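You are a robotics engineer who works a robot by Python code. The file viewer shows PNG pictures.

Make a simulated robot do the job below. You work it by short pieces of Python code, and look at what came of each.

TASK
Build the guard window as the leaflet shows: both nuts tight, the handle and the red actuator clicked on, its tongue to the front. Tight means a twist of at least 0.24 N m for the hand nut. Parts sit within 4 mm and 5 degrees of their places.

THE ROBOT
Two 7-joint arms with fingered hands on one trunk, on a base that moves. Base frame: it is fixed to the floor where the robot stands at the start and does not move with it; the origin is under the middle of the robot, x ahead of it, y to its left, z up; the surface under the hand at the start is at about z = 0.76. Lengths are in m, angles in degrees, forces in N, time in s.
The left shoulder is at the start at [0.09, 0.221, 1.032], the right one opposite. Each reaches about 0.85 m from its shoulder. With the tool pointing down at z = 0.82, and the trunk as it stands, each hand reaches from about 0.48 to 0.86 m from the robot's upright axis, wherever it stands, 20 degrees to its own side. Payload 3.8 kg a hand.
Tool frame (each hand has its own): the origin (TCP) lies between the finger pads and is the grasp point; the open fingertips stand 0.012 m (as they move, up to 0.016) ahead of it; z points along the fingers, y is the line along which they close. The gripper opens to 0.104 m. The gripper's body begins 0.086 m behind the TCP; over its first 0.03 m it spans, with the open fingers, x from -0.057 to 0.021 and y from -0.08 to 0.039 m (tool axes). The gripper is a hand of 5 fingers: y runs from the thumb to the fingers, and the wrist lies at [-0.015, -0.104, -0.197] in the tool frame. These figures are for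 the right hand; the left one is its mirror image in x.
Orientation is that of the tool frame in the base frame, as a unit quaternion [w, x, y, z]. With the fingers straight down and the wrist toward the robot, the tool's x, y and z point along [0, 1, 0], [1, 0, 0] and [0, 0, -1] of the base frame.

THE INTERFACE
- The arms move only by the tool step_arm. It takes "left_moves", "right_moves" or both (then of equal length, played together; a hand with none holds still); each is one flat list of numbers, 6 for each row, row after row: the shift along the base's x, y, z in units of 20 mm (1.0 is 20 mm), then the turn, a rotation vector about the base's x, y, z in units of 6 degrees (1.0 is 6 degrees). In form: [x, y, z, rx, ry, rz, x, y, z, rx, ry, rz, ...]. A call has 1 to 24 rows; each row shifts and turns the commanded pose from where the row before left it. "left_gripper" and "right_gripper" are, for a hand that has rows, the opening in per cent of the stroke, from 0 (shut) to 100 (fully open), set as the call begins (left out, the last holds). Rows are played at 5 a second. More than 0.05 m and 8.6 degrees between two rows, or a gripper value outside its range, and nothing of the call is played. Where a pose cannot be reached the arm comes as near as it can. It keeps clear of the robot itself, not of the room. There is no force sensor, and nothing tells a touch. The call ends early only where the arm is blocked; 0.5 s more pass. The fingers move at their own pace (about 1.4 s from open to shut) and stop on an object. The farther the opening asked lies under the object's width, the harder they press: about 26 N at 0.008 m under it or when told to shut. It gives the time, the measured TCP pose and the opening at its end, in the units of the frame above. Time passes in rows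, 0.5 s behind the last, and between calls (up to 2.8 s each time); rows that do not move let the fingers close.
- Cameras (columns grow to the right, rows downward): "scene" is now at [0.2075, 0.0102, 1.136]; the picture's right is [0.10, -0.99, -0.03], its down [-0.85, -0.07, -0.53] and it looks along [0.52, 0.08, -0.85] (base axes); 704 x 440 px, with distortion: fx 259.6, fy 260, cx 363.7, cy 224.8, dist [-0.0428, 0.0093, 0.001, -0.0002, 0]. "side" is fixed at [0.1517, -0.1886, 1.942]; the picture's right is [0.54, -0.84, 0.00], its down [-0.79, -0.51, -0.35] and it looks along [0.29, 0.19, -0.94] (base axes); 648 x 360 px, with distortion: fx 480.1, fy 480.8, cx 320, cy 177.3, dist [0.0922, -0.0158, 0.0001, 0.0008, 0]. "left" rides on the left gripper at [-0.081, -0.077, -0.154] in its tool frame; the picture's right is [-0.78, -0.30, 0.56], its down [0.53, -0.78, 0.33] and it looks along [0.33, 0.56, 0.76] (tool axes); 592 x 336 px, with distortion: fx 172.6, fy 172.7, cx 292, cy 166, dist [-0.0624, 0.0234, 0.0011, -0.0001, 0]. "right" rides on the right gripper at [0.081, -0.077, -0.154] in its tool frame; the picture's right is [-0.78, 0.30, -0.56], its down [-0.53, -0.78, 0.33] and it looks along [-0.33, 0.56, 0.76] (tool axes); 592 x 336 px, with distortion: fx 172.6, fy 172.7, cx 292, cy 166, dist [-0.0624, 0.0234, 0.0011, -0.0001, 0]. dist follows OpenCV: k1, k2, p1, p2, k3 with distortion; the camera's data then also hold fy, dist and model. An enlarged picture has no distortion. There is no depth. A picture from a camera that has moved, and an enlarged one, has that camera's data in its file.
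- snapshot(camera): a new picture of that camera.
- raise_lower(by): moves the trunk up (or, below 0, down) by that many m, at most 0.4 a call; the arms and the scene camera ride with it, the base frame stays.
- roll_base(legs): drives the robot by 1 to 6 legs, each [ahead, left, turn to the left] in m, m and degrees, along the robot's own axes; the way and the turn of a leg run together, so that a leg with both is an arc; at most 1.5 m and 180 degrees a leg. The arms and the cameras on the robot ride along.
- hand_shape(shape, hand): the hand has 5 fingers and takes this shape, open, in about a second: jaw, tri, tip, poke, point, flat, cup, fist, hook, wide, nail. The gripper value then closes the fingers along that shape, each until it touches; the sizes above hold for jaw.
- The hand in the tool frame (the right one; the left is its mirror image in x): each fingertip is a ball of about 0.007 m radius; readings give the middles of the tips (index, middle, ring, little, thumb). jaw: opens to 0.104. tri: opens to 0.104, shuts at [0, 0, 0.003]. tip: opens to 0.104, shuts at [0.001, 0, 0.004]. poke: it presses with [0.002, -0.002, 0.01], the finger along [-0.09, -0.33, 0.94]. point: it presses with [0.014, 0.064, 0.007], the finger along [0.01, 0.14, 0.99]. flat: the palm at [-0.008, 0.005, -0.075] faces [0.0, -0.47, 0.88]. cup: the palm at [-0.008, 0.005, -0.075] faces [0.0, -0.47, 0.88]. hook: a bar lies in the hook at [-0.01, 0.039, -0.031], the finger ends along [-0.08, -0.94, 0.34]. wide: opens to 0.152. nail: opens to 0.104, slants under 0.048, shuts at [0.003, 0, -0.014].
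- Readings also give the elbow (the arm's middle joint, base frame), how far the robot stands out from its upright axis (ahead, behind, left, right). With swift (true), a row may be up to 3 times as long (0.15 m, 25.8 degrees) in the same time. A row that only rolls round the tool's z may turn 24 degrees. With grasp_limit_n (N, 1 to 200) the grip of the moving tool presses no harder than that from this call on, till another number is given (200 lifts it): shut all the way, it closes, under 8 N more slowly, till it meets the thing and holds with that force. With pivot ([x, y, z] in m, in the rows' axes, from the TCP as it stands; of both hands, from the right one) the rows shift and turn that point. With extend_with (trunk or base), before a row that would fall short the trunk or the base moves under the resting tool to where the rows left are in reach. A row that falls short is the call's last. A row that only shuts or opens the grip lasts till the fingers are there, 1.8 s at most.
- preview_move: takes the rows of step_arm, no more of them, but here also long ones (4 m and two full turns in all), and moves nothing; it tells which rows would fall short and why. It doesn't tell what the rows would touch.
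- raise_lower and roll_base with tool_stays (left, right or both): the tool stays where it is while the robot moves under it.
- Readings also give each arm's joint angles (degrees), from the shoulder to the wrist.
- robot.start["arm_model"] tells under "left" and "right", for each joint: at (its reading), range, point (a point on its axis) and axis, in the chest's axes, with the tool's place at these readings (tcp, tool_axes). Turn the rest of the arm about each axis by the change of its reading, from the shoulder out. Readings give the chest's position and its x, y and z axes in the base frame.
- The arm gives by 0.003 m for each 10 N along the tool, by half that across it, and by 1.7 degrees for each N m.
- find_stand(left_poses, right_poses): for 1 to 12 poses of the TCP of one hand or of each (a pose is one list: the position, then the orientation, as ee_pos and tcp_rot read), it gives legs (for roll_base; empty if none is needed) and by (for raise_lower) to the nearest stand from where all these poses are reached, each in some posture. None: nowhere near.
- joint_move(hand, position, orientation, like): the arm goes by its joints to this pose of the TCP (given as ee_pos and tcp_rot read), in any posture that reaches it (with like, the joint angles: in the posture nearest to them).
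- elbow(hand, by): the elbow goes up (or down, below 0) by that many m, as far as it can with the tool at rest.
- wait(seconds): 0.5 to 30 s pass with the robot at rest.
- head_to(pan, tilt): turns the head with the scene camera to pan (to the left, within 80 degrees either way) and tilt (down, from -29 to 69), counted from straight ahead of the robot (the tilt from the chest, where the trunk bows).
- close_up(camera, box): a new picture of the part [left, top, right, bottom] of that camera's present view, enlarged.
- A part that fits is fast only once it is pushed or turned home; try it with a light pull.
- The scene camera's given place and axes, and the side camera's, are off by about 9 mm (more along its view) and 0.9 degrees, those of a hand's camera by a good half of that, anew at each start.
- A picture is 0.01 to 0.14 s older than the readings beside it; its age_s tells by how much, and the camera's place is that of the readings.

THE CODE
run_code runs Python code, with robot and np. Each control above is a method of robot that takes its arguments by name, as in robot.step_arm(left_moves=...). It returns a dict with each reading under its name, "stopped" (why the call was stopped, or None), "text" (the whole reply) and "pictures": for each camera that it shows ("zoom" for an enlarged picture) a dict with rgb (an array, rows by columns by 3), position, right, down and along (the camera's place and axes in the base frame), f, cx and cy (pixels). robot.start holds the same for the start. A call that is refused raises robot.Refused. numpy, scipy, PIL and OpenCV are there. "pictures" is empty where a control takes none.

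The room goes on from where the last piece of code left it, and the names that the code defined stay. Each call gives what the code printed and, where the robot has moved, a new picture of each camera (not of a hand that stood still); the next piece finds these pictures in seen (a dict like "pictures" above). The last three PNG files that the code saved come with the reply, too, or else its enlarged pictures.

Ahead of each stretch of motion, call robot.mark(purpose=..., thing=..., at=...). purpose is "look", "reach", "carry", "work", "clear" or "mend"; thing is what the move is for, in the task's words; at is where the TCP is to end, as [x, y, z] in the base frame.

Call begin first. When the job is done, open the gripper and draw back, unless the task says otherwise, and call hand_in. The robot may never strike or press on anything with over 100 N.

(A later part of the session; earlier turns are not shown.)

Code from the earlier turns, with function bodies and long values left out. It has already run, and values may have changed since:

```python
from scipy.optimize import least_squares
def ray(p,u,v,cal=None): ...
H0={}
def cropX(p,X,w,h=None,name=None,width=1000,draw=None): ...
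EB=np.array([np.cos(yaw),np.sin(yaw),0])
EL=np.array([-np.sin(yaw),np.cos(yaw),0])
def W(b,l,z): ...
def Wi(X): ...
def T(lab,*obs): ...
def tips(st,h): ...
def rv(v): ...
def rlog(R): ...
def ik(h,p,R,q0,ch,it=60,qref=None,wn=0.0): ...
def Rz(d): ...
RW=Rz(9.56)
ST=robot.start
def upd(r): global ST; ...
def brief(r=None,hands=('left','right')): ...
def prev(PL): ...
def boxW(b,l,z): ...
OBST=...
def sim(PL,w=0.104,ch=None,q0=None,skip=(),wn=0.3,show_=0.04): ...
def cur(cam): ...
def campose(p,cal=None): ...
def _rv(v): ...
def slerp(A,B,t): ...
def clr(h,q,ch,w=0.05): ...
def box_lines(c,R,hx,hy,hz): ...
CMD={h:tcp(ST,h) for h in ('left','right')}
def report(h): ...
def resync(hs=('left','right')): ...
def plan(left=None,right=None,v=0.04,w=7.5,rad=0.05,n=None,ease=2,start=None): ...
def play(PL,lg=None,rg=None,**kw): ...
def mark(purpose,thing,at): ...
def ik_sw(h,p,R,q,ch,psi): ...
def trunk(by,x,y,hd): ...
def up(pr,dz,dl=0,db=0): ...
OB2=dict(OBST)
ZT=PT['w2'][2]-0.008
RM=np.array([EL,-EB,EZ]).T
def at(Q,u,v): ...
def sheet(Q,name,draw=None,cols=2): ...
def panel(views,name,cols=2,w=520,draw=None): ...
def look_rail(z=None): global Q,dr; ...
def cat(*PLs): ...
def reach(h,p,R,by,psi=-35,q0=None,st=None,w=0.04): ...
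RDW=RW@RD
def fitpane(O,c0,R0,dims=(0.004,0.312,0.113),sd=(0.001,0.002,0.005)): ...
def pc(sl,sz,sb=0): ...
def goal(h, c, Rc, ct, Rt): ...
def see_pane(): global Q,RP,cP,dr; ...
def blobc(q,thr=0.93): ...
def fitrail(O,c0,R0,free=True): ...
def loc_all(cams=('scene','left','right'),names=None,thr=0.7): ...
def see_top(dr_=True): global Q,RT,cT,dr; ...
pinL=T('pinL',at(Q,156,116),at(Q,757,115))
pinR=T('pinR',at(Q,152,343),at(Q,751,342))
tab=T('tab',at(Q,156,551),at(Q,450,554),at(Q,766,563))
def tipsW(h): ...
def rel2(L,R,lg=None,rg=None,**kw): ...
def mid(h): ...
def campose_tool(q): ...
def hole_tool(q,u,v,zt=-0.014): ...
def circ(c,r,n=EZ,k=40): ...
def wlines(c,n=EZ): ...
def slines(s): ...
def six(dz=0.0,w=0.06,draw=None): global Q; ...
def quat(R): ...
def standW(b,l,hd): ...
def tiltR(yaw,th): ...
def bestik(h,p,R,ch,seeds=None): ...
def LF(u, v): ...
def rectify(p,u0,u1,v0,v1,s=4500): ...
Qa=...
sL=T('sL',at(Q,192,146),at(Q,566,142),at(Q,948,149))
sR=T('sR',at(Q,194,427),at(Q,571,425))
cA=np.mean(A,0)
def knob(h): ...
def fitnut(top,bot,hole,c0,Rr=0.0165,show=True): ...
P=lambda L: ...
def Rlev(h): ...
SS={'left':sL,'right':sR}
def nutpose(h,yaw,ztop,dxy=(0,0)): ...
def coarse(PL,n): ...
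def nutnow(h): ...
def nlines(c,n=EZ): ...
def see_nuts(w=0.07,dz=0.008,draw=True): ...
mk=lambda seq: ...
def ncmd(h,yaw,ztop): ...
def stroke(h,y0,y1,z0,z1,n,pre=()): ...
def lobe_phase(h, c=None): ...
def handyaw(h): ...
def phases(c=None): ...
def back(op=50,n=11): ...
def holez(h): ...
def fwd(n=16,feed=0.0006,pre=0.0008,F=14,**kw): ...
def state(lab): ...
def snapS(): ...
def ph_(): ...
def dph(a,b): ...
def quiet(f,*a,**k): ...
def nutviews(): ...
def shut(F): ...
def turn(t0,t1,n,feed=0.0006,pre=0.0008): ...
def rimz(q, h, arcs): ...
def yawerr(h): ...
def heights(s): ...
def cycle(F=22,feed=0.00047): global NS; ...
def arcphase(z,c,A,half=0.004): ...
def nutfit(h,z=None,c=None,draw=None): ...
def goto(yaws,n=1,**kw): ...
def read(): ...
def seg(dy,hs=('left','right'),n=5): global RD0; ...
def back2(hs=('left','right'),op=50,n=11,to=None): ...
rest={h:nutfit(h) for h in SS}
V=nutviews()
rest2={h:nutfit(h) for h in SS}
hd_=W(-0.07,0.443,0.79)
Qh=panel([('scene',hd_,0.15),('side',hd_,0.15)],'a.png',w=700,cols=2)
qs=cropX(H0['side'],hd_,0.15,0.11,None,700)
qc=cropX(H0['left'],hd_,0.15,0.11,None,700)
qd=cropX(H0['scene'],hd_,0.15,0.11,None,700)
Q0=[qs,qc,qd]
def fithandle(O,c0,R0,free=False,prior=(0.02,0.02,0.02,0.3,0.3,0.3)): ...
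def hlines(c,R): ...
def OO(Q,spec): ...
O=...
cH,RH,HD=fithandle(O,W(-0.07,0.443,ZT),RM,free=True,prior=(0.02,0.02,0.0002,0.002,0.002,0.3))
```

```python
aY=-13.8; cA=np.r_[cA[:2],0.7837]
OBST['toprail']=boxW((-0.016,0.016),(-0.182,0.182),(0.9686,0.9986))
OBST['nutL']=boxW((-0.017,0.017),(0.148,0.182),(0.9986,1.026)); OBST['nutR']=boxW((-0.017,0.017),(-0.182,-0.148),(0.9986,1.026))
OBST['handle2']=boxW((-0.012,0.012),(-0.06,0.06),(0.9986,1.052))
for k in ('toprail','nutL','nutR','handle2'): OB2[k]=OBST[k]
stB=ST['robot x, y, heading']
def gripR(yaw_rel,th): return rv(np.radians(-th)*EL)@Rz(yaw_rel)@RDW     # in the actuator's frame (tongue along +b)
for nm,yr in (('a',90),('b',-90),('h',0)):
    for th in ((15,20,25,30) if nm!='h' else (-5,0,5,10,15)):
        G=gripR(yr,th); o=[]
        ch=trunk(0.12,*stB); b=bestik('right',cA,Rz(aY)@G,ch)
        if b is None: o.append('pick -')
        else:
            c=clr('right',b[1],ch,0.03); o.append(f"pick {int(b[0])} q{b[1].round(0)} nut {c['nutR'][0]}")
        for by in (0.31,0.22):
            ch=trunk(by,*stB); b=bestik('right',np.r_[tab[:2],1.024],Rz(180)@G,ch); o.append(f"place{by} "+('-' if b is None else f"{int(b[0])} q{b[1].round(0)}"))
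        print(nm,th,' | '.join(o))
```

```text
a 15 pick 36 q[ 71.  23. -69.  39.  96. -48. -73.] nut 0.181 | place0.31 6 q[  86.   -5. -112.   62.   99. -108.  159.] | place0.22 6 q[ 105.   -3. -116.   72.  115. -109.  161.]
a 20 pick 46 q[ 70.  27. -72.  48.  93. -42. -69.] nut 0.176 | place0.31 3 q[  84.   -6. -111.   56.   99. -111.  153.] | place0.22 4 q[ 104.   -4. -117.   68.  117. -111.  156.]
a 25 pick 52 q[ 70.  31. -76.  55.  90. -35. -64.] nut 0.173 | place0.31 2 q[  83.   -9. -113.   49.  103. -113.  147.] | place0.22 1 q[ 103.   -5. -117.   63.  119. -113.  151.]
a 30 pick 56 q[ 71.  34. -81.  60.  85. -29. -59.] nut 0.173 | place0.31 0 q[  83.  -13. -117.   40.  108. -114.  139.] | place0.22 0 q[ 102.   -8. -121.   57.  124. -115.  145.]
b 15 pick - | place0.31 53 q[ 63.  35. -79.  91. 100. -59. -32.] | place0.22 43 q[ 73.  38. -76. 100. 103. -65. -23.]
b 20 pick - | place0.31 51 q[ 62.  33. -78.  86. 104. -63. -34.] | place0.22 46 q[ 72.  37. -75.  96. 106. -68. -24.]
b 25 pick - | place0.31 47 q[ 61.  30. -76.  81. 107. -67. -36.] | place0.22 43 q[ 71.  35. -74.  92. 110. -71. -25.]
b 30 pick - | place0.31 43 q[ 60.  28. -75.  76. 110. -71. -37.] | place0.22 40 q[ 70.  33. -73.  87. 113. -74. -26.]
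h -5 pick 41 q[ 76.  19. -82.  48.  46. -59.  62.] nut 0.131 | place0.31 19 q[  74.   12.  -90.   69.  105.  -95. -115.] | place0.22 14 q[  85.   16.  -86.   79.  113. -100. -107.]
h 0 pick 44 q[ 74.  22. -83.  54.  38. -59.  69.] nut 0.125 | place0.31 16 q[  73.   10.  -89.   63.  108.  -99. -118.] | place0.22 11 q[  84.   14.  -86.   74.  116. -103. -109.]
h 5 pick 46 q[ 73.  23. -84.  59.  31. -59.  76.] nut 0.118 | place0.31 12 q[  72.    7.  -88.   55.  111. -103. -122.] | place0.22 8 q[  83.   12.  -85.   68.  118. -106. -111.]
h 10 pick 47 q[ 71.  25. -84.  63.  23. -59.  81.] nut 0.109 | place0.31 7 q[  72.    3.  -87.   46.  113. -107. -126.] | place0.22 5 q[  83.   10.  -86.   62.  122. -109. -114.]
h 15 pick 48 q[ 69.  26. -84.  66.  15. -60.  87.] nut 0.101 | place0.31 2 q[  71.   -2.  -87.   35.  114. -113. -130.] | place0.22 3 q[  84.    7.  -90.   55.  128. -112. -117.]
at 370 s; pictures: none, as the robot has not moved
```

```python
quiet(loc_all); resync()
GA=Rz(aY)@gripR(0,4)
aL=(W(-0.0675,0.4444,1.062),Rz(0.27)@RDW); aR=(W(0.275,-0.232,1.05),GA)
sl_=CMD['left']; sr_=CMD['right']
PL=plan(left=[up(sl_,0.04),(W(-0.02,0.27,1.07),slerp(sl_[1],aL[1],0.45)),aL],right=[up(sr_,0.04),(W(0.09,-0.2,1.068),GA),aR],v=0.04,w=8.3,rad=0.03)
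o=sim(PL,w=0.057,wn=0,show_=0.03,skip=('handle2',)); r=prev(PL)
for h in PL: print(np.array([Wi(p) for p in PL[h][0]]).round(3)[:6])
ch=trunk(0.12,*stB)
for h,p,R in (('left',W(-0.0675,0.4444,0.808),RDW),('right',cA+[0,0,0.004],GA)):
    q,e,ea=ik(h,p,R,o[h],ch); print(h,q.round(0),round(e,4),{k:v for k,v in clr(h,q,ch).items() if v[0]<0.08})
    for psi in (-30,-50,-65):
        q2,e,ea=ik_sw(h,p,R,q,ch,psi); print('  ',psi,q2.round(0),{k:v for k,v in clr(h,q2,ch).items() if v[0]<0.1 and k not in('table','handle')})
```

```text
left n 16 ikerr 0.0 qend [ 22.  99. -48.  90. 118. -30. -29.] margin [88. 48. 95. 51. 43. 23. 77.] {'studL': (np.float64(0.021), 'hand', 0), 'toprail': (np.float64(0.009), 'hand', 0), 'nutL': (np.float64(0.008), 'hand', 0)}
right n 16 ikerr 0.0 qend [ 53.  18. -47.  67.  13. -74.  56.] margin [ 93.  41.  89.  20. 151.   8.  93.] {'studR': (np.float64(0.023), 'hand', 0), 'toprail': (np.float64(0.016), 'hand', 0), 'nutR': (np.float64(0.008), 'hand', 1)}
16 rows; every row is in reach
left fingertips at the last pose, as now bent (base frame): [[0.367, 0.479, 1.059], [0.365, 0.497, 1.059], [0.321, 0.505, 1.119], [0.317, 0.516, 1.125], [0.295, 0.476, 1.06]]
right fingertips at the last pose, as now bent (base frame): [[0.82, -0.122, 1.049], [0.818, -0.139, 1.049], [0.772, -0.151, 1.108], [0.769, -0.162, 1.112], [0.747, -0.125, 1.046]]
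[[-0.001  0.164  1.022]
 [-0.001  0.164  1.035]
 [-0.002  0.167  1.059]
 [-0.005  0.185  1.064]
 [-0.008  0.203  1.065]
 [-0.011  0.221  1.066]]
[[-0.001 -0.166  1.022]
 [-0.001 -0.166  1.029]
 [-0.001 -0.166  1.045]
 [ 0.011 -0.171  1.061]
 [ 0.032 -0.178  1.064]
 [ 0.054 -0.186  1.066]]
left [ 27. 100. -57.  91. 132. -20. -43.] 0.0 {'table': (0.064, 'hand'), 'handle': (0.006, 'hand')}
   -30 [ 140.  109. -147.   91.   93.  -40.  -27.] {}
   -50 [ 140.  109. -147.   91.   93.  -40.  -27.] {}
   -65 [ 140.  109. -147.   91.   93.  -40.  -27.] {}
right [ 56.  16. -48.  59.   9. -65.  57.] 0.0 {'table': (0.043, 'hand')}
   -30 [ 62.  20. -61.  59.  19. -64.  64.] {'rack': (0.088, 'hand'), 'rackR': (0.086, 'hand')}
   -50 [ 54.  14. -42.  59.   5. -65.  54.] {'rack': (0.088, 'hand'), 'rackR': (0.086, 'hand')}
   -65 [ 49.   7. -28.  59.  -5. -65.  46.] {'rack': (0.088, 'hand'), 'postR': (0.088, 'fore'), 'rackR': (0.086, 'hand'), 'toprail': (0.086, 'fore'), 'nutR': (0.091, 'fore')}
at 370 s; pictures: scene, side, 2983_zoom.png, 2984_zoom.png, 2985_zoom.png
```

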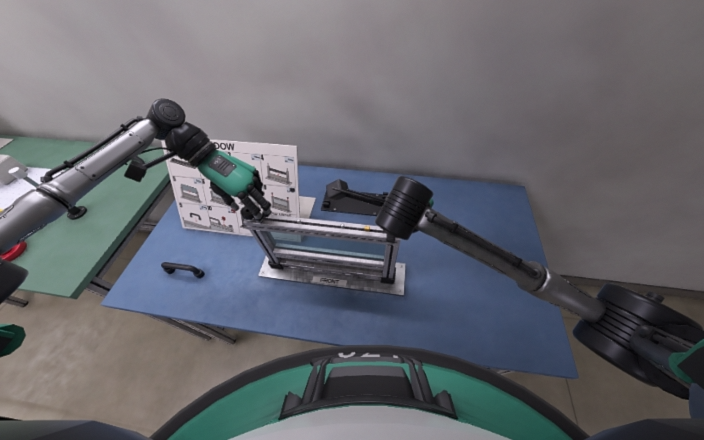

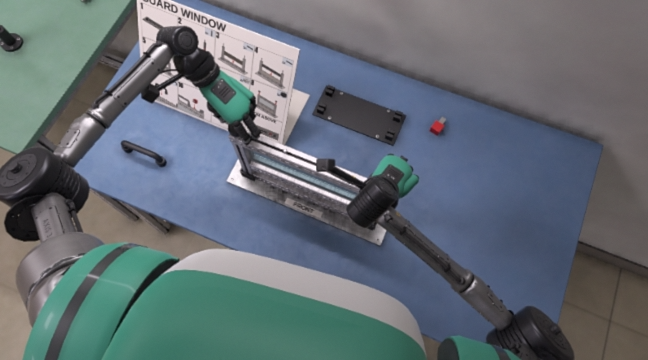

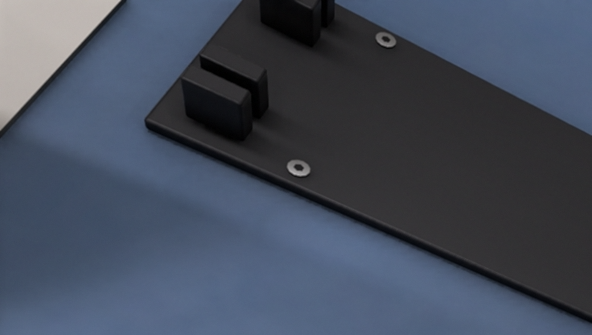

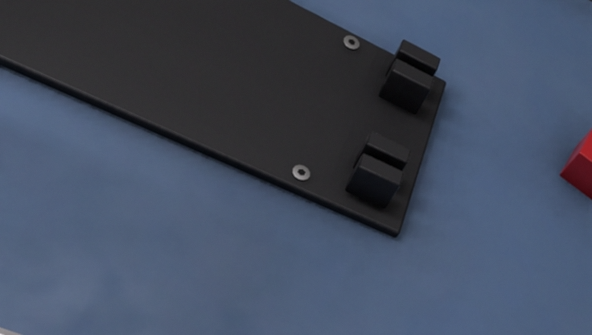

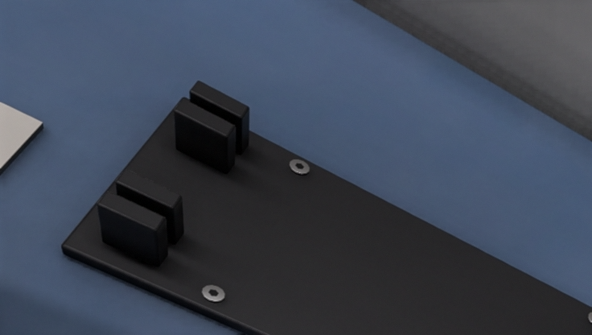

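```python
mark('reach','handle and actuator',W(-0.0675,0.4444,0.808))
play(PL)
quiet(loc_all)
cT=W(0.0005,0,0.9836)
Q=panel([('scene',pinL,0.035),('side',pinL,0.035),('scene',pinR,0.035),('side',pinR,0.035),('scene',tab,0.035),('side',tab,0.035),('scene',sL+[0,0,0.003],0.06),('side',sL+[0,0,0.003],0.06),('left',sL+[0,0,0.0],0.06),('scene',sR+[0,0,0.003],0.06),('side',sR+[0,0,0.003],0.06),('left',pinL,0.035)],'a.png',cols=4,w=300)
r=upd(robot.raise_lower(by=-0.19)); brief(); resync()
```

```text
left t 374.0 TCP W [ -68.6  445.2 1063.4] meas-cmd mm [-1.1  0.8  1.4] deg [-0.07 -0.39 -0.14] w 0.0571 q [21, 100, -47, 91, 121, -29, -31] elbW [-0.453  0.353  1.402] chest z 1.3635
right t 374.0 TCP W [ 274.3 -231.7 1050.6] meas-cmd mm [-0.7  0.3  0.6] deg [-0.09  0.2   0.13] w 0.0571 q [53, 18, -47, 67, 13, -75, 56] elbW [-0.105 -0.412  1.21 ] chest z 1.3635
t 377.0 stopped None base [0.1104, -0.1691, 17.6] chest [0.1128, -0.1666, 1.1715] pitch 6.9
left [0.3314, 0.482, 0.8744] [0.002, 0.646, 0.764, 0.002] w 0.0571 q [40.2, 106.4, -62.1, 96.9, 124.6, -27.3, -34.0] elb [-0.0214, 0.3206, 1.2229]
right [0.7827, -0.1264, 0.8621] [0.024, 0.732, 0.681, 0.024] w 0.0571 q [45.9, 9.7, -25.5, 79.4, -3.9, -81.7, 43.0] elb [0.4243, -0.3384, 0.9595]
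at 377 s; pictures: scene, right, left, side, a.png
```

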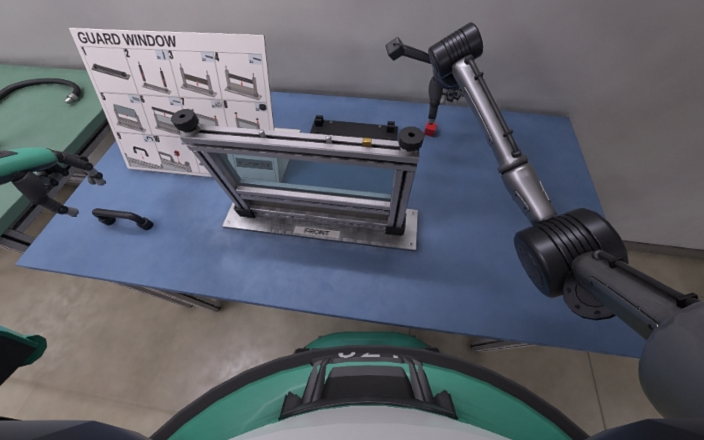

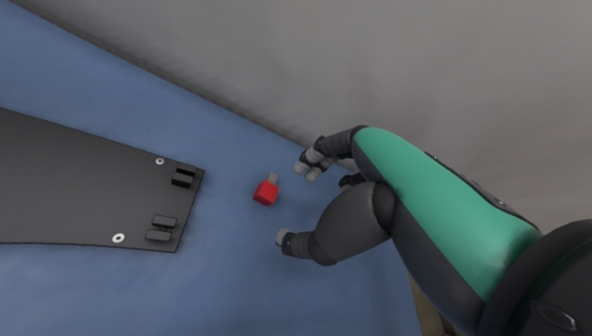

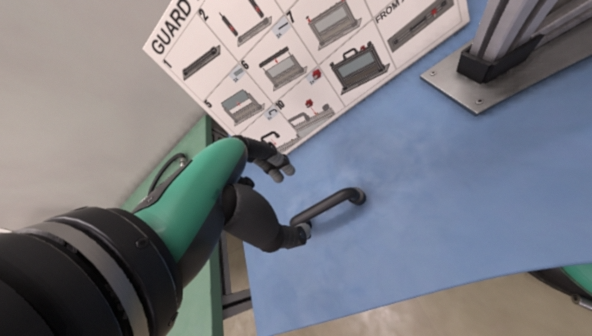

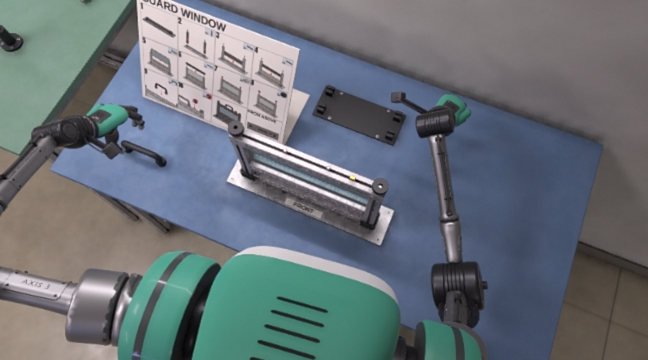

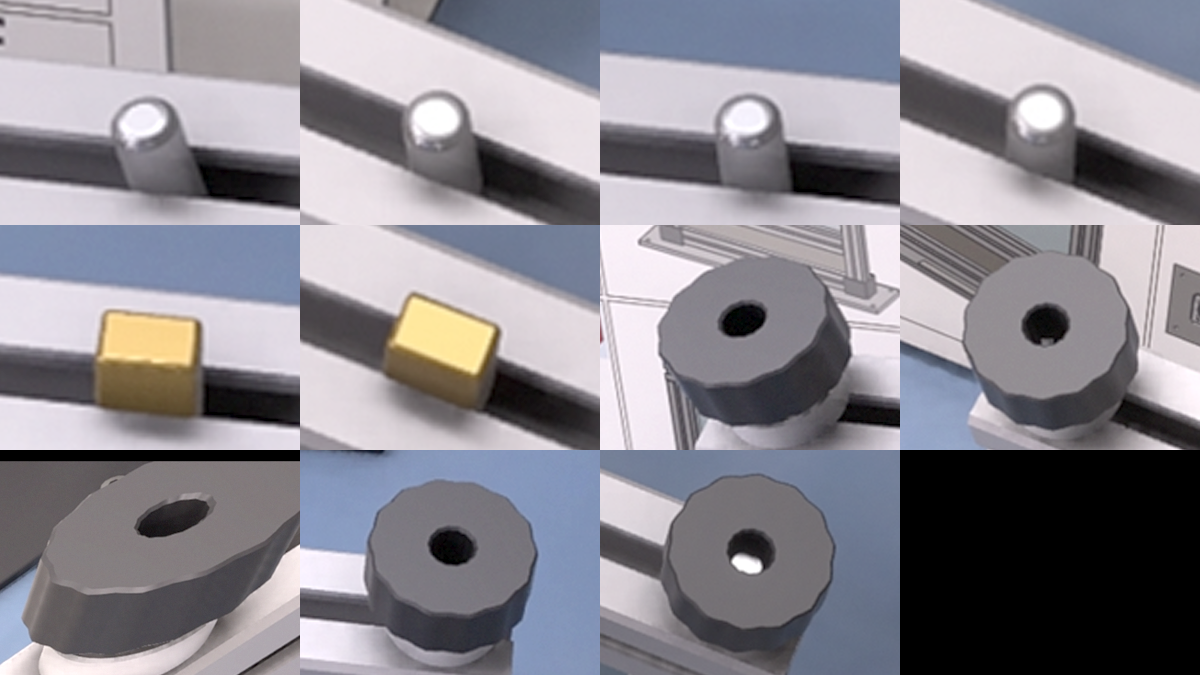

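```python
Qp=Q
quiet(loc_all); resync()
Q=panel([('scene',pinL,0.035),('scene',pinR,0.035),('scene',tab,0.035),('scene',sL+[0,0,0.003],0.06),('scene',sR+[0,0,0.003],0.06),('right',cA+0.008*EB-[0,0,0.006],0.07)],'a.png',cols=3,w=400)
T('nutL',at(Qp,742,318),at(Qp,1046,325),at(Qp,175,515)); T('nutR',at(Qp,453,545),at(Qp,751,552))
T('pinL',at(Qp,145,121),at(Qp,436,116)); T('pinR',at(Qp,747,118),at(Qp,1041,110)); T('tab',at(Qp,149,338),at(Qp,448,334))
report('left'); report('right')
```

```text
nutL [0.446  0.2171 1.0245] W [  -0.0789  164.9587 1024.5357] [0.39, 0.21, 0.33]
nutR [ 0.5    -0.108   1.0262] W [  -0.9047 -164.5794 1026.1831] [0.25, 0.25]
pinL [0.4661 0.1049 1.0053] W [   1.1046   50.9743 1005.2545] [0.42, 0.42]
pinR [0.4827 0.0061 1.0059] W [   1.0889  -49.2279 1005.8846] [0.36, 0.36]
tab [ 0.4919 -0.0486  1.0069] W [   0.9709 -104.6801 1006.9229] [0.13, 0.13]
left t 377.0 TCP W [-68.6 444.1 873.5] meas-cmd mm [0. 0. 0.] deg [0. 0. 0.] w 0.0571 q [40, 106, -62, 97, 125, -27, -34] elbW [-0.444  0.345  1.223] chest z 1.1715
right t 377.0 TCP W [ 275.  -232.   862.1] meas-cmd mm [0. 0. 0.] deg [0. 0. 0.] w 0.0571 q [46, 10, -26, 79, -4, -82, 43] elbW [-0.114 -0.379  0.96 ] chest z 1.1715
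at 377 s; pictures: a.png
```

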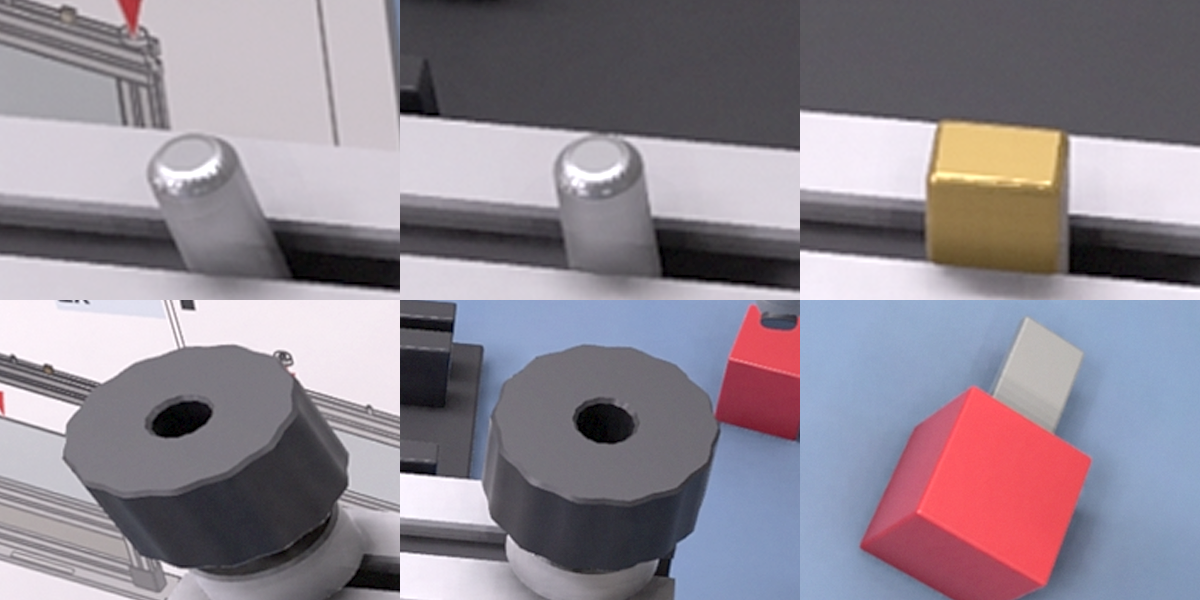

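```python
pinL=T('pinL',at(Qp,145,121),at(Qp,436,116),at(Q,191,155)); pinR=T('pinR',at(Qp,747,118),at(Qp,1041,110),at(Q,597,155)); tab=T('tab',at(Qp,149,338),at(Qp,448,334),at(Q,997,153))
T('nutL',at(Qp,742,318),at(Qp,1046,325),at(Qp,175,515),at(Q,179,416)); T('nutR',at(Qp,453,545),at(Qp,751,552),at(Q,606,421))
A=[T('act',at(Qa,*a),at(Qa,*b),at(Qa,*c),at(Q,*d)) for a,b,c,d in [((229,105),(724,114),(229,495),(975,385)),((382,239),(912,162),(392,597),(1092,458)),((211,369),(861,298),(288,732),(1046,587)),((51,232),(675,246),(126,629),(919,512))]]
Tg=[T('tongue',at(Qa,*a),at(Qa,*b),at(Qa,*c),at(Q,*d)) for a,b,c,d in [((406,53),(807,45),(347,422),(1027,317)),((480,118),(904,69),(430,475),(1083,353))]]
T('tongue root',at(Qa,277,147),at(Q,994,394)); T('tongue root',at(Qa,355,211),at(Q,1053,432))
cA=np.mean(A,0); print(Wi(cA))
# stop 12 mm short of the grasp height on the actuator
gA=(cA+[0,0,0.0030]+GA@[0,0.0005,0],GA); gH=(cH+[0,0,0.0445+0.0036-0.0006]+RDW@[0,0.0015,0],Rz(0.27)@RDW)
print(Wi(gA[0]),Wi(gH[0]))
PL=plan(left=[gH],right=[up(gA,0.04),up(gA,0.012)],v=0.018,rad=0.02,ease=2)
sim(PL,w=0.04,wn=0,show_=0.05,skip=('handle','handle2'))
play(PL,lg=32,rg=38)
quiet(loc_all); report('left'); report('right')
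for h in SS: print(h,tipsW(h)[[0,1,4]].round(1).tolist())
RA=Rz(aY)@RW
def alines(c,R):  # c = centre of the top face
    return box_lines(c-R@[0,0,0.012],R,0.0128,0.0128,0.012)+box_lines(c+R@[0.024,0,-0.0083],R,0.0112,0.0068,0.0016)
Q=panel([('left',cH+[0,0,0.03],0.14),('right',cA+[0,0,0.003],0.08),('scene',cH+[0,0,0.03],0.14),('scene',cA,0.08)],'a.png',draw=hlines(cH,RH)+alines(cA,RA))
```

```text
pinL [0.4655 0.1041 1.007 ] W [   0.3751   50.3487 1006.9857] [0.46, 0.56, 0.33]
pinR [0.4821 0.0056 1.0074] W [   0.4098  -49.6088 1007.421 ] [0.37, 0.51, 0.32]
tab [ 0.4917 -0.0487  1.0071] W [   0.8645 -104.6921 1007.148 ] [0.14, 0.12, 0.03]
nutL [0.4461 0.217  1.0245] W [  -0.0096  164.9128 1024.5041] [0.32, 0.28, 0.37, 0.18]
nutR [ 0.5006 -0.108   1.0249] W [  -0.2998 -164.6683 1024.8896] [0.28, 0.37, 0.23]
act [ 0.833  -0.1166  0.7835] W [ 326.0591 -228.4245  783.4835] [0.08, 0.35, 0.2, 0.19]
act [ 0.8312 -0.142   0.7836] W [ 320.0741 -253.1541  783.6107] [0.19, 0.11, 0.31, 0.26]
act [ 0.8054 -0.14    0.7841] W [ 294.9905 -246.956   784.0577] [0.18, 0.17, 0.46, 0.28]
act [ 0.8075 -0.1149  0.7837] W [ 301.2428 -222.505   783.7183] [0.3, 0.15, 0.38, 0.08]
tongue [ 0.8552 -0.1244  0.7765] W [ 346.7003 -239.7645  776.5035] [0.22, 0.08, 0.49, 0.21]
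tongue [ 0.8544 -0.1375  0.7765] W [ 343.6671 -252.5725  776.5139] [0.25, 0.35, 0.35, 0.39]
tongue root [ 0.835  -0.1228  0.7783] W [ 326.9936 -234.8829  778.2593] [1.24, 1.24]
tongue root [ 0.8342 -0.1357  0.7781] W [ 324.0703 -247.4389  778.0785] [0.89, 0.89]
[ 0.3106 -0.2378  0.7837]
[ 0.3111 -0.2379  0.7868] [-0.068   0.4444  0.8081]
left n 7 ikerr 0.0 qend [ 38.  99. -66.  92. 124. -21. -37.] margin [104.  41.  81.  47.  40.  88. 135.] {'table': (np.float64(0.034), 'hand', 7)}
right n 7 ikerr 0.0 qend [ 49.   7. -26.  61.  -5. -67.  45.] margin [112.  30. 121.  59. 159.  34. 127.] {'table': (np.float64(0.024), 'hand', 7)}
left t 378.7 TCP W [-66.4 444.9 805.5] meas-cmd mm [ 1.6  0.5 -2.6] deg [0.13 0.2  0.29] w 0.0325 q [38, 99, -66, 92, 123, -22, -36] elbW [-0.425  0.357  1.187] chest z 1.1707
right t 378.7 TCP W [ 311.9 -237.6  798. ] meas-cmd mm [ 0.8  0.3 -0.7] deg [0.04 0.21 0.11] w 0.0394 q [51, 11, -33, 61, 0, -68, 48] elbW [-0.098 -0.378  0.978] chest z 1.1707
left t 378.7 TCP W [-65.9 443.9 805.9] meas-cmd mm [ 2.  -0.5 -2.1] deg [0.1  0.18 0.32] w 0.0325 q [38, 99, -66, 92, 123, -22, -36] elbW [-0.425  0.357  1.187] chest z 1.1707
right t 378.7 TCP W [ 311.4 -238.1  797.6] meas-cmd mm [ 0.3 -0.2 -1.1] deg [0.03 0.19 0.08] w 0.0394 q [51, 11, -33, 61, 0, -68, 48] elbW [-0.098 -0.378  0.978] chest z 1.1707
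left [[-42.2, 435.0, 802.7], [-42.4, 453.0, 801.2], [-90.9, 443.4, 802.5]]
right [[339.1, -236.2, 795.5], [335.7, -253.0, 796.0], [284.6, -231.0, 792.8]]
at 379 s; pictures: scene, right, left, side, a.png
```

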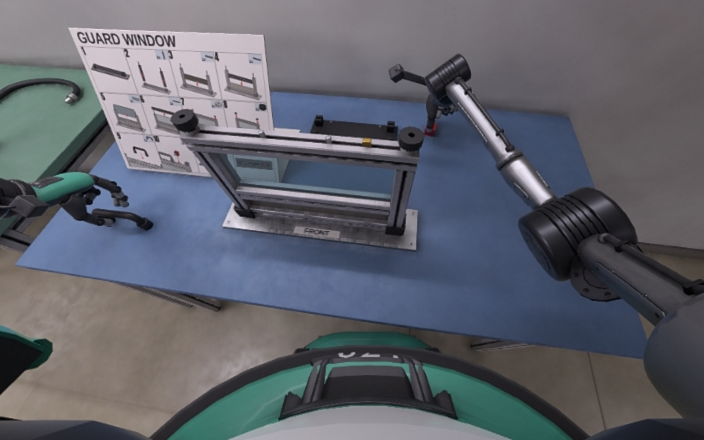

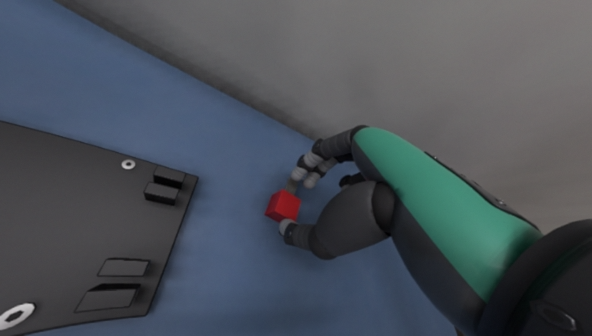

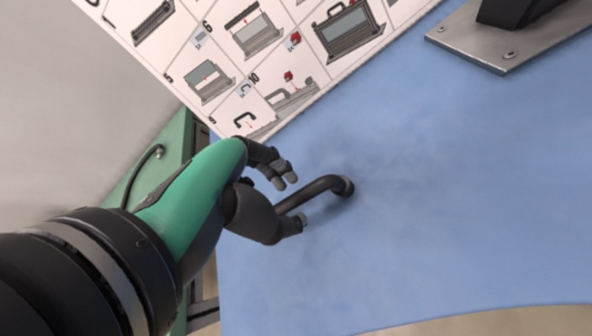

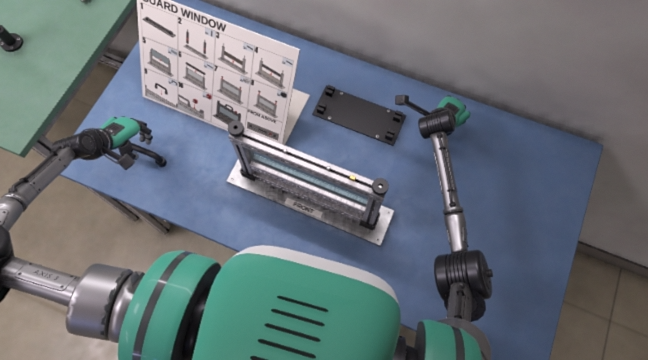

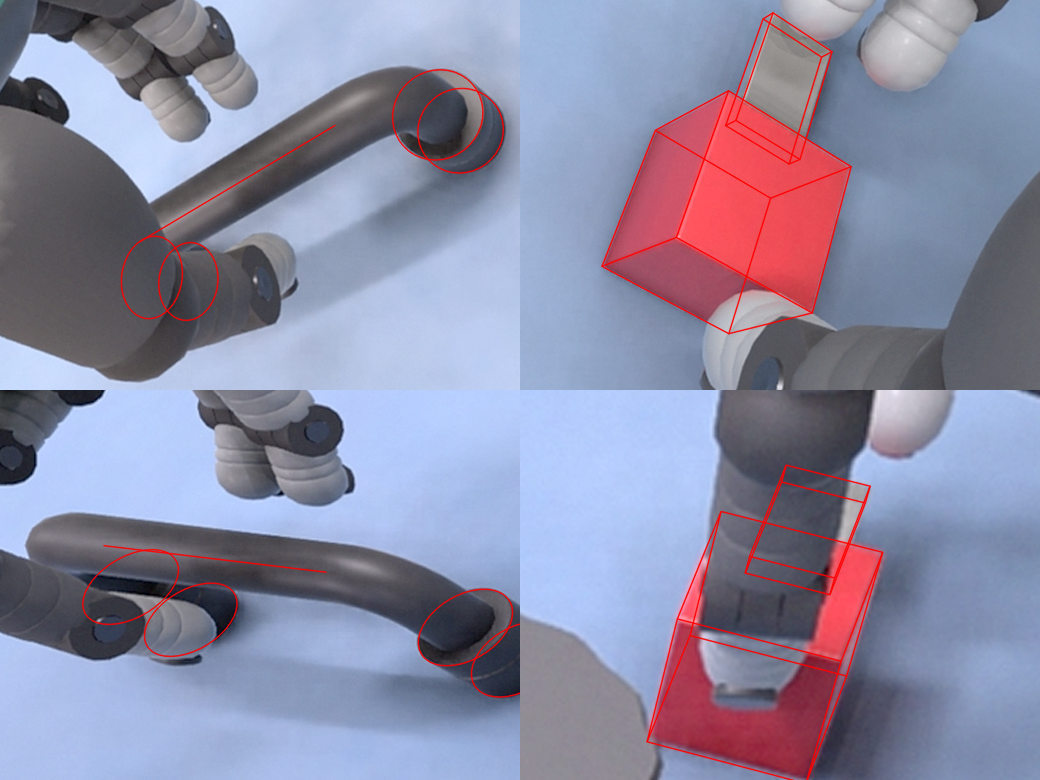

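```python
report('left');report('right')
```

```text
left t 378.7 TCP W [-65.9 443.9 805.9] meas-cmd mm [ 2.  -0.5 -2.1] deg [0.1  0.18 0.32] w 0.0325 q [38, 99, -66, 92, 123, -22, -36] elbW [-0.425  0.357  1.187] chest z 1.1707
right t 378.7 TCP W [ 311.4 -238.1  797.6] meas-cmd mm [ 0.3 -0.2 -1.1] deg [0.03 0.19 0.08] w 0.0394 q [51, 11, -33, 61, 0, -68, 48] elbW [-0.098 -0.378  0.978] chest z 1.1707
at 379 s; pictures: none, as the robot has not moved
```

```python
print(tipsW('left').round(1)); print(tipsW('right').round(1))
print(Wi(cH)*1000, np.degrees(RW.T@rlog(RH@RM.T)))
print('left R in W',(RW.T@CMD['left'][1]).round(3)); print('right R in W',(RW.T@CMD['right'][1]).round(3))
print({k:v for k,v in OBST.items() if k in('handle2','toprail','nutL')})
Q=panel([('left',cH+[0,0,0.04],0.16),('right',cA,0.10),('side',cH+[0,0,0.03],0.25),('scene',cH+[0,0,0.03],0.25)],'a.png',2,560,draw=hlines(cH,RH)+alines(cA,RA))
```

```text
[[-42.2 435.  802.7]
 [-42.4 453.  801.2]
 [-72.2 468.8 861.1]
 [-74.8 481.8 867.6]
 [-90.9 443.4 802.5]]
[[ 339.1 -236.2  795.5]
 [ 335.7 -253.   796. ]
 [ 295.2 -260.1  852.3]
 [ 291.2 -269.9  859.1]
 [ 284.6 -231.   792.8]]
[-69.4836 444.4365 760.5769] [ 0.0298 -0.0228  0.2716]
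left R in W [[-0.005  1.    -0.   ]
 [ 1.     0.005  0.   ]
 [-0.    -0.    -1.   ]]
right R in W [[ 0.239  0.969  0.068]
 [ 0.971 -0.238 -0.017]
 [ 0.     0.07  -0.998]]
{'toprail': (array([0.4735, 0.0544, 0.9836]), array([[ 0.9861, -0.1663,  0.    ],
       [ 0.1663,  0.9861,  0.    ],
       [ 0.    ,  0.    ,  1.    ]]), array([0.016, 0.182, 0.015])), 'nutL': (array([0.4461, 0.2171, 1.0123]), array([[ 0.9861, -0.1663,  0.    ],
       [ 0.1663,  0.9861,  0.    ],
       [ 0.    ,  0.    ,  1.    ]]), array([0.017 , 0.017 , 0.0137])), 'handle2': (array([0.4735, 0.0544, 1.0253]), array([[ 0.9861, -0.1663,  0.    ],
       [ 0.1663,  0.9861,  0.    ],
       [ 0.    ,  0.    ,  1.    ]]), array([0.012 , 0.06  , 0.0267]))}
at 379 s; pictures: a.png
```

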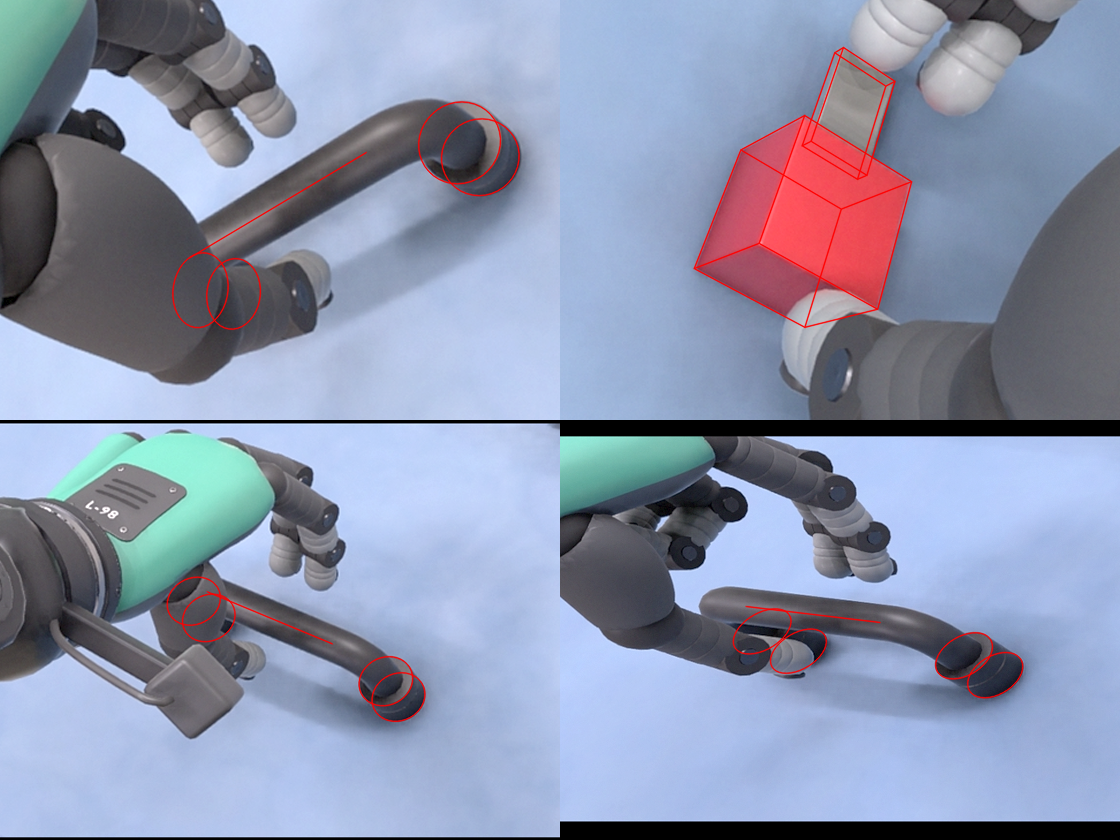

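```python
r=rel2([[-1,0,0.7],[-1.2,0,0.7],[0,0,0]],[[0,0,-5],[-0.2,0,-4.5],[0,0,-2.2]])
print(tipsW('left').round(1)); print(tipsW('right').round(1))
Q=panel([('left',cH+[0,0,0.04],0.12),('right',cA,0.08),('side',cA,0.15),('scene',cA,0.15)],'a.png',2,560,draw=None)
```

```text
left t 379.7 TCP W [-69.1 445.4 808.1] meas-cmd mm [ 1.1  1.  -1.3] deg [0.22 0.21 0.28] w 0.0325 q [38, 99, -66, 92, 124, -21, -37] elbW [-0.426  0.356  1.191] chest z 1.1707
right t 379.7 TCP W [ 311.3 -237.   785.3] meas-cmd mm [ 0.5  0.9 -1.7] deg [0.07 0.2  0.14] w 0.0394 q [51, 10, -33, 59, 0, -66, 49] elbW [-0.097 -0.374  0.977] chest z 1.1707
[[-45.3 436.4 804.8]
 [-45.6 454.4 803.4]
 [-75.3 470.1 863.3]
 [-77.9 483.2 869.9]
 [-94.1 444.9 804.7]]
[[ 339.1 -235.1  783.2]
 [ 335.7 -251.9  783.7]
 [ 295.2 -259.   840. ]
 [ 291.2 -268.9  846.7]
 [ 284.6 -230.   780.5]]
at 380 s; pictures: scene, right, side, a.png
```

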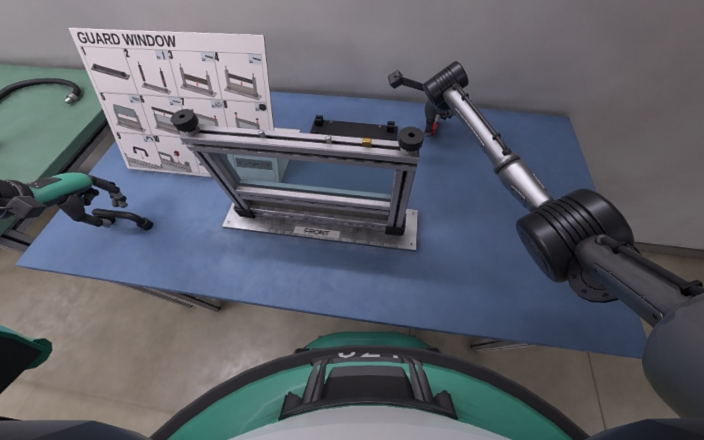

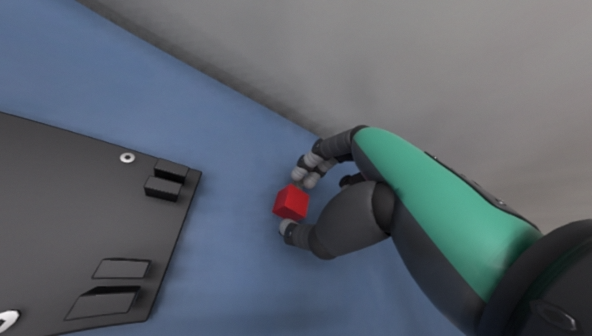

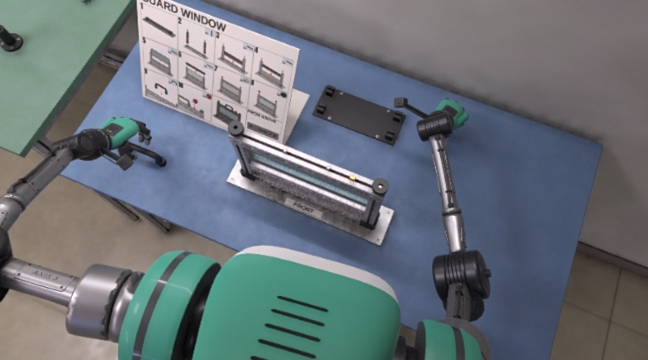

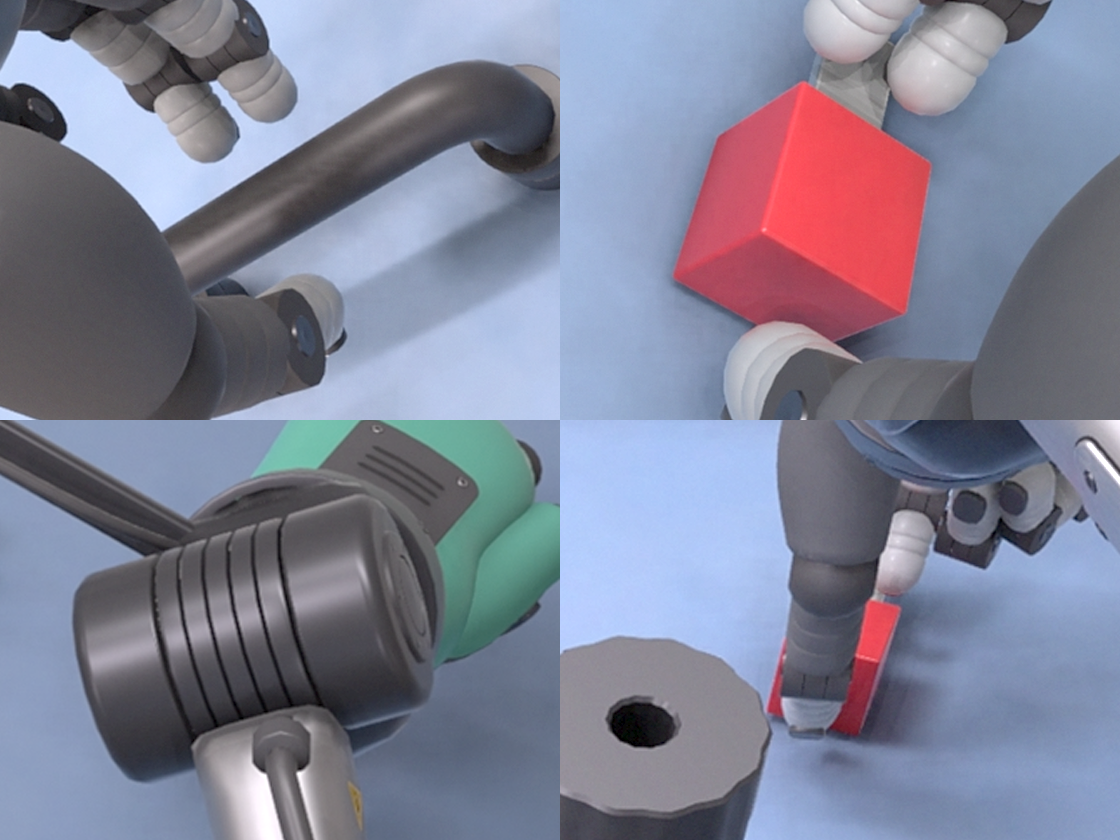

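```python
loc_all()
def ball(p,X,r=0.007):
    t,R=campose(p); n=X-t; n/=np.linalg.norm(n); return circ(X,r,n)
pr=cur('right'); ps=cur('scene'); pl=cur('left')
L=alines(cA,RA)+[ball(pr,np.array(t)) for t in np.array(tips(ST,'right'))[[0,1,4]]]+[ball(pl,np.array(t)) for t in np.array(tips(ST,'left'))[[0,1,4]]]+hlines(cH,RH)
Q=panel([('left',cH+[0,0,0.04],0.12),('right',cA,0.08),('scene',cH+[0,0,0.04],0.15),('scene',cA,0.10)],'a.png',2,560,draw=L)
```

```text
0 scene pFL 1.25 [0.2 0.2] | 1 scene pBL 0.99 [-4.   3.2] | 2 scene pFR 1.33 [-0.1  0. ] | 3 scene pBR 1.26 [ 0. -0.] | 4 scene rFR 0.81 [4.3 1.8] | 5 scene rBL 0.93 [-0.1  0.4] | 6 scene rBR 0.98 [-0.3  0.1] | 7 left pFL 1.07 [-0.4  2.8] | 8 left pBL 1.09 [0.9 2.1] | 9 right rBR 1.27 [12.9  1.1] | 
scene shift W mm [-0.1 -0.   0.1] rot W [ 0.01 -0.01 -0.01] res [-0.1  0.2  0.1 -0.1 -0.2  0.  -0.  -0.2  0.3  0.2]
left shift W mm [-0.   0.   0.5] rot W [-0.01  0.01  0.05] res [ 0.1 -0.1 -0.2  0.1]
at 380 s; pictures: a.png
```

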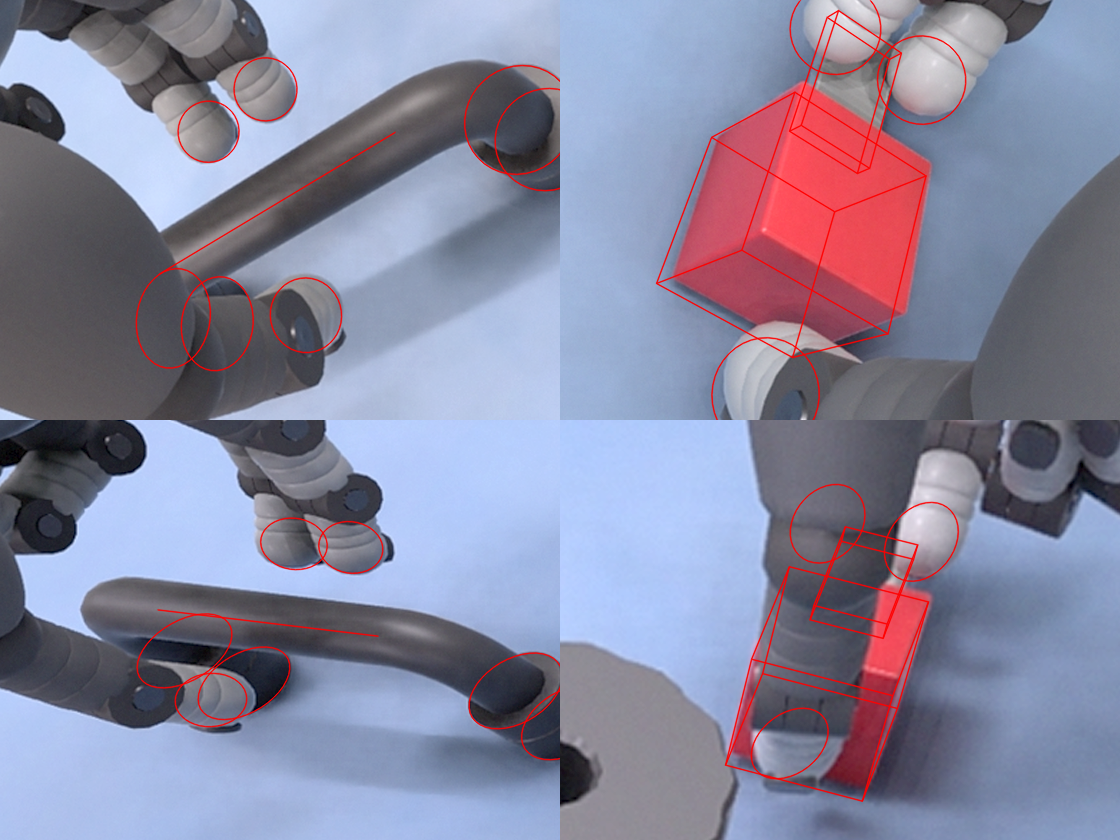

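```python
r=rel2([[0,-0.5,0],[0,0,0]],[[0,-0.6,1.3],[0,0,0]],lg=0,rg=0,grasp_limit_n=8)
print(tipsW('left').round(1)); print(tipsW('right').round(1))
L=alines(cA,RA)+hlines(cH,RH)
Q=panel([('left',cH+[0,0,0.04],0.14),('right',cA,0.08),('scene',cH+[0,0,0.04],0.18),('scene',cA,0.10)],'a.png',2,560,draw=L)
```

```text
left t 380.7 TCP W [-69.2 445.2 807.3] meas-cmd mm [ 1.   1.3 -2.2] deg [0.2  0.22 0.28] w 0.0113 q [38, 99, -66, 92, 124, -21, -37] elbW [-0.426  0.356  1.191] chest z 1.1707
right t 380.7 TCP W [ 311.5 -238.5  787. ] meas-cmd mm [ 0.7 -0.  -1.3] deg [0.07 0.16 0.15] w 0.0219 q [51, 10, -33, 60, 0, -66, 49] elbW [-0.098 -0.377  0.976] chest z 1.1707
[[-55.1 436.8 803.3]
 [-54.6 454.8 803.2]
 [-75.4 470.  862.5]
 [-78.  483.  869.1]
 [-84.3 445.2 803.9]]
[[ 331.8 -233.1  783.7]
 [ 328.7 -251.7  784. ]
 [ 295.4 -260.5  841.8]
 [ 291.4 -270.4  848.5]
 [ 291.3 -233.1  782.3]]
at 381 s; pictures: scene, right, left, side, a.png
```

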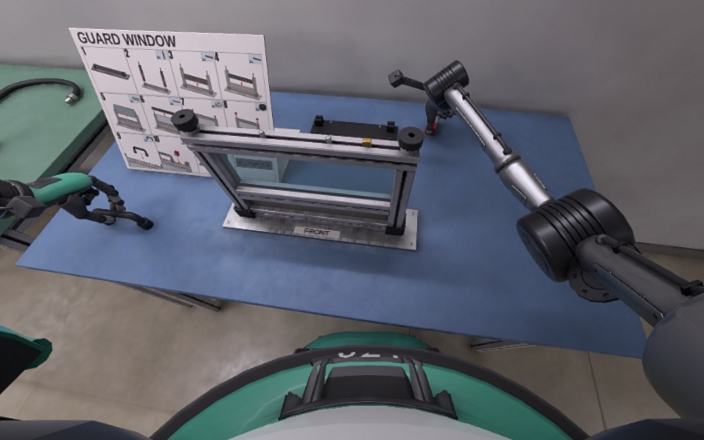

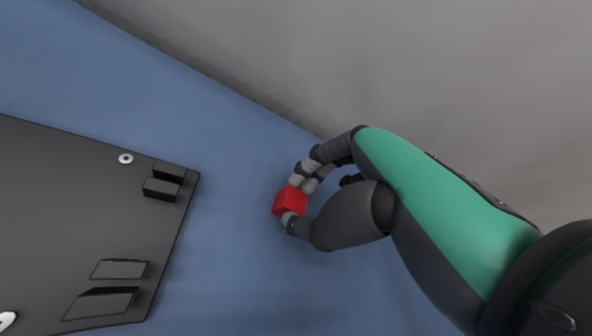

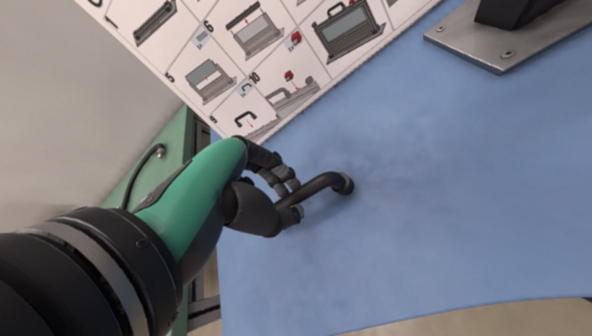

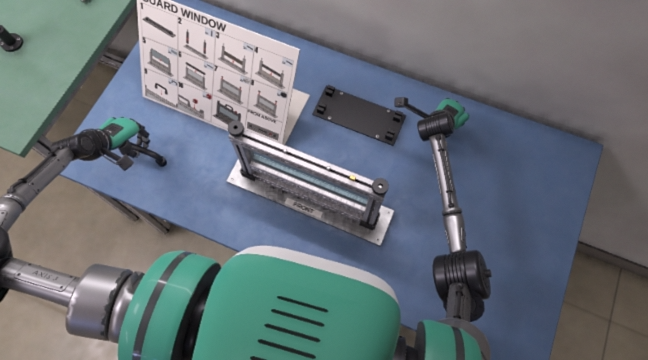

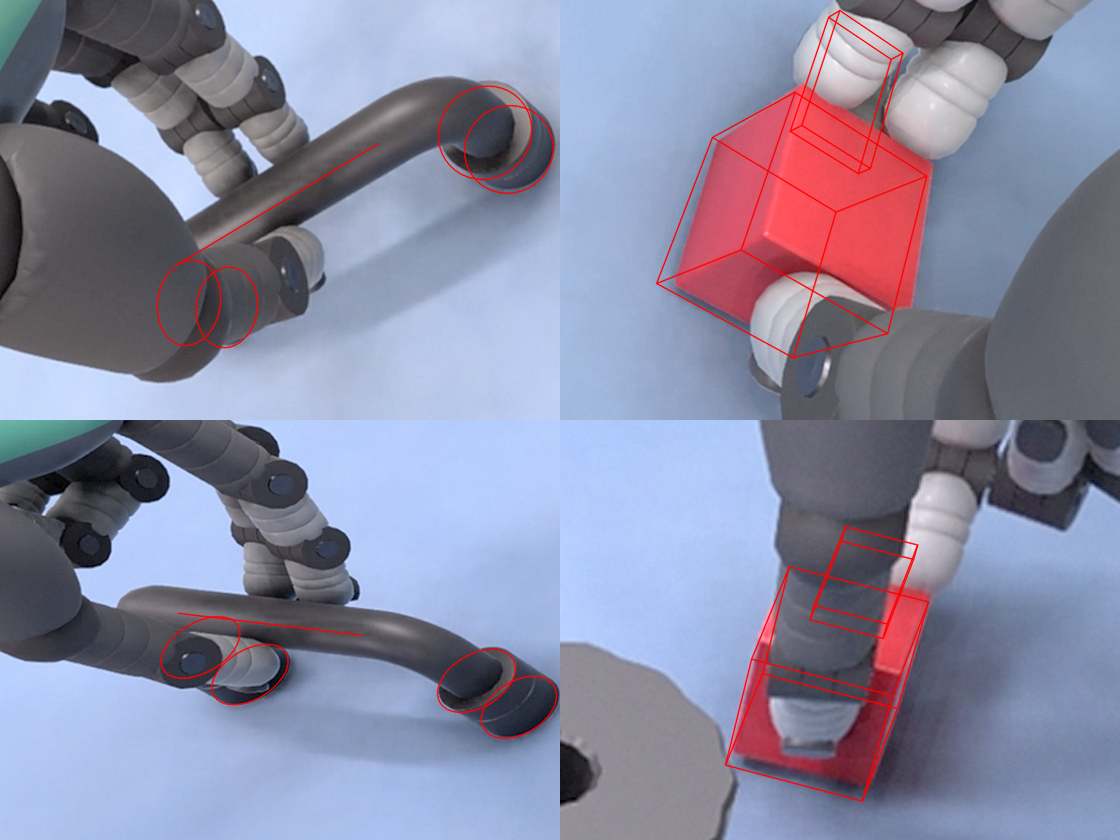

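```python
Q=panel([('right',cA,0.07),('scene',cA-[0,0,0.01],0.07)],'a.png',2,760,draw=None)
```

```text
at 381 s; pictures: a.png
```

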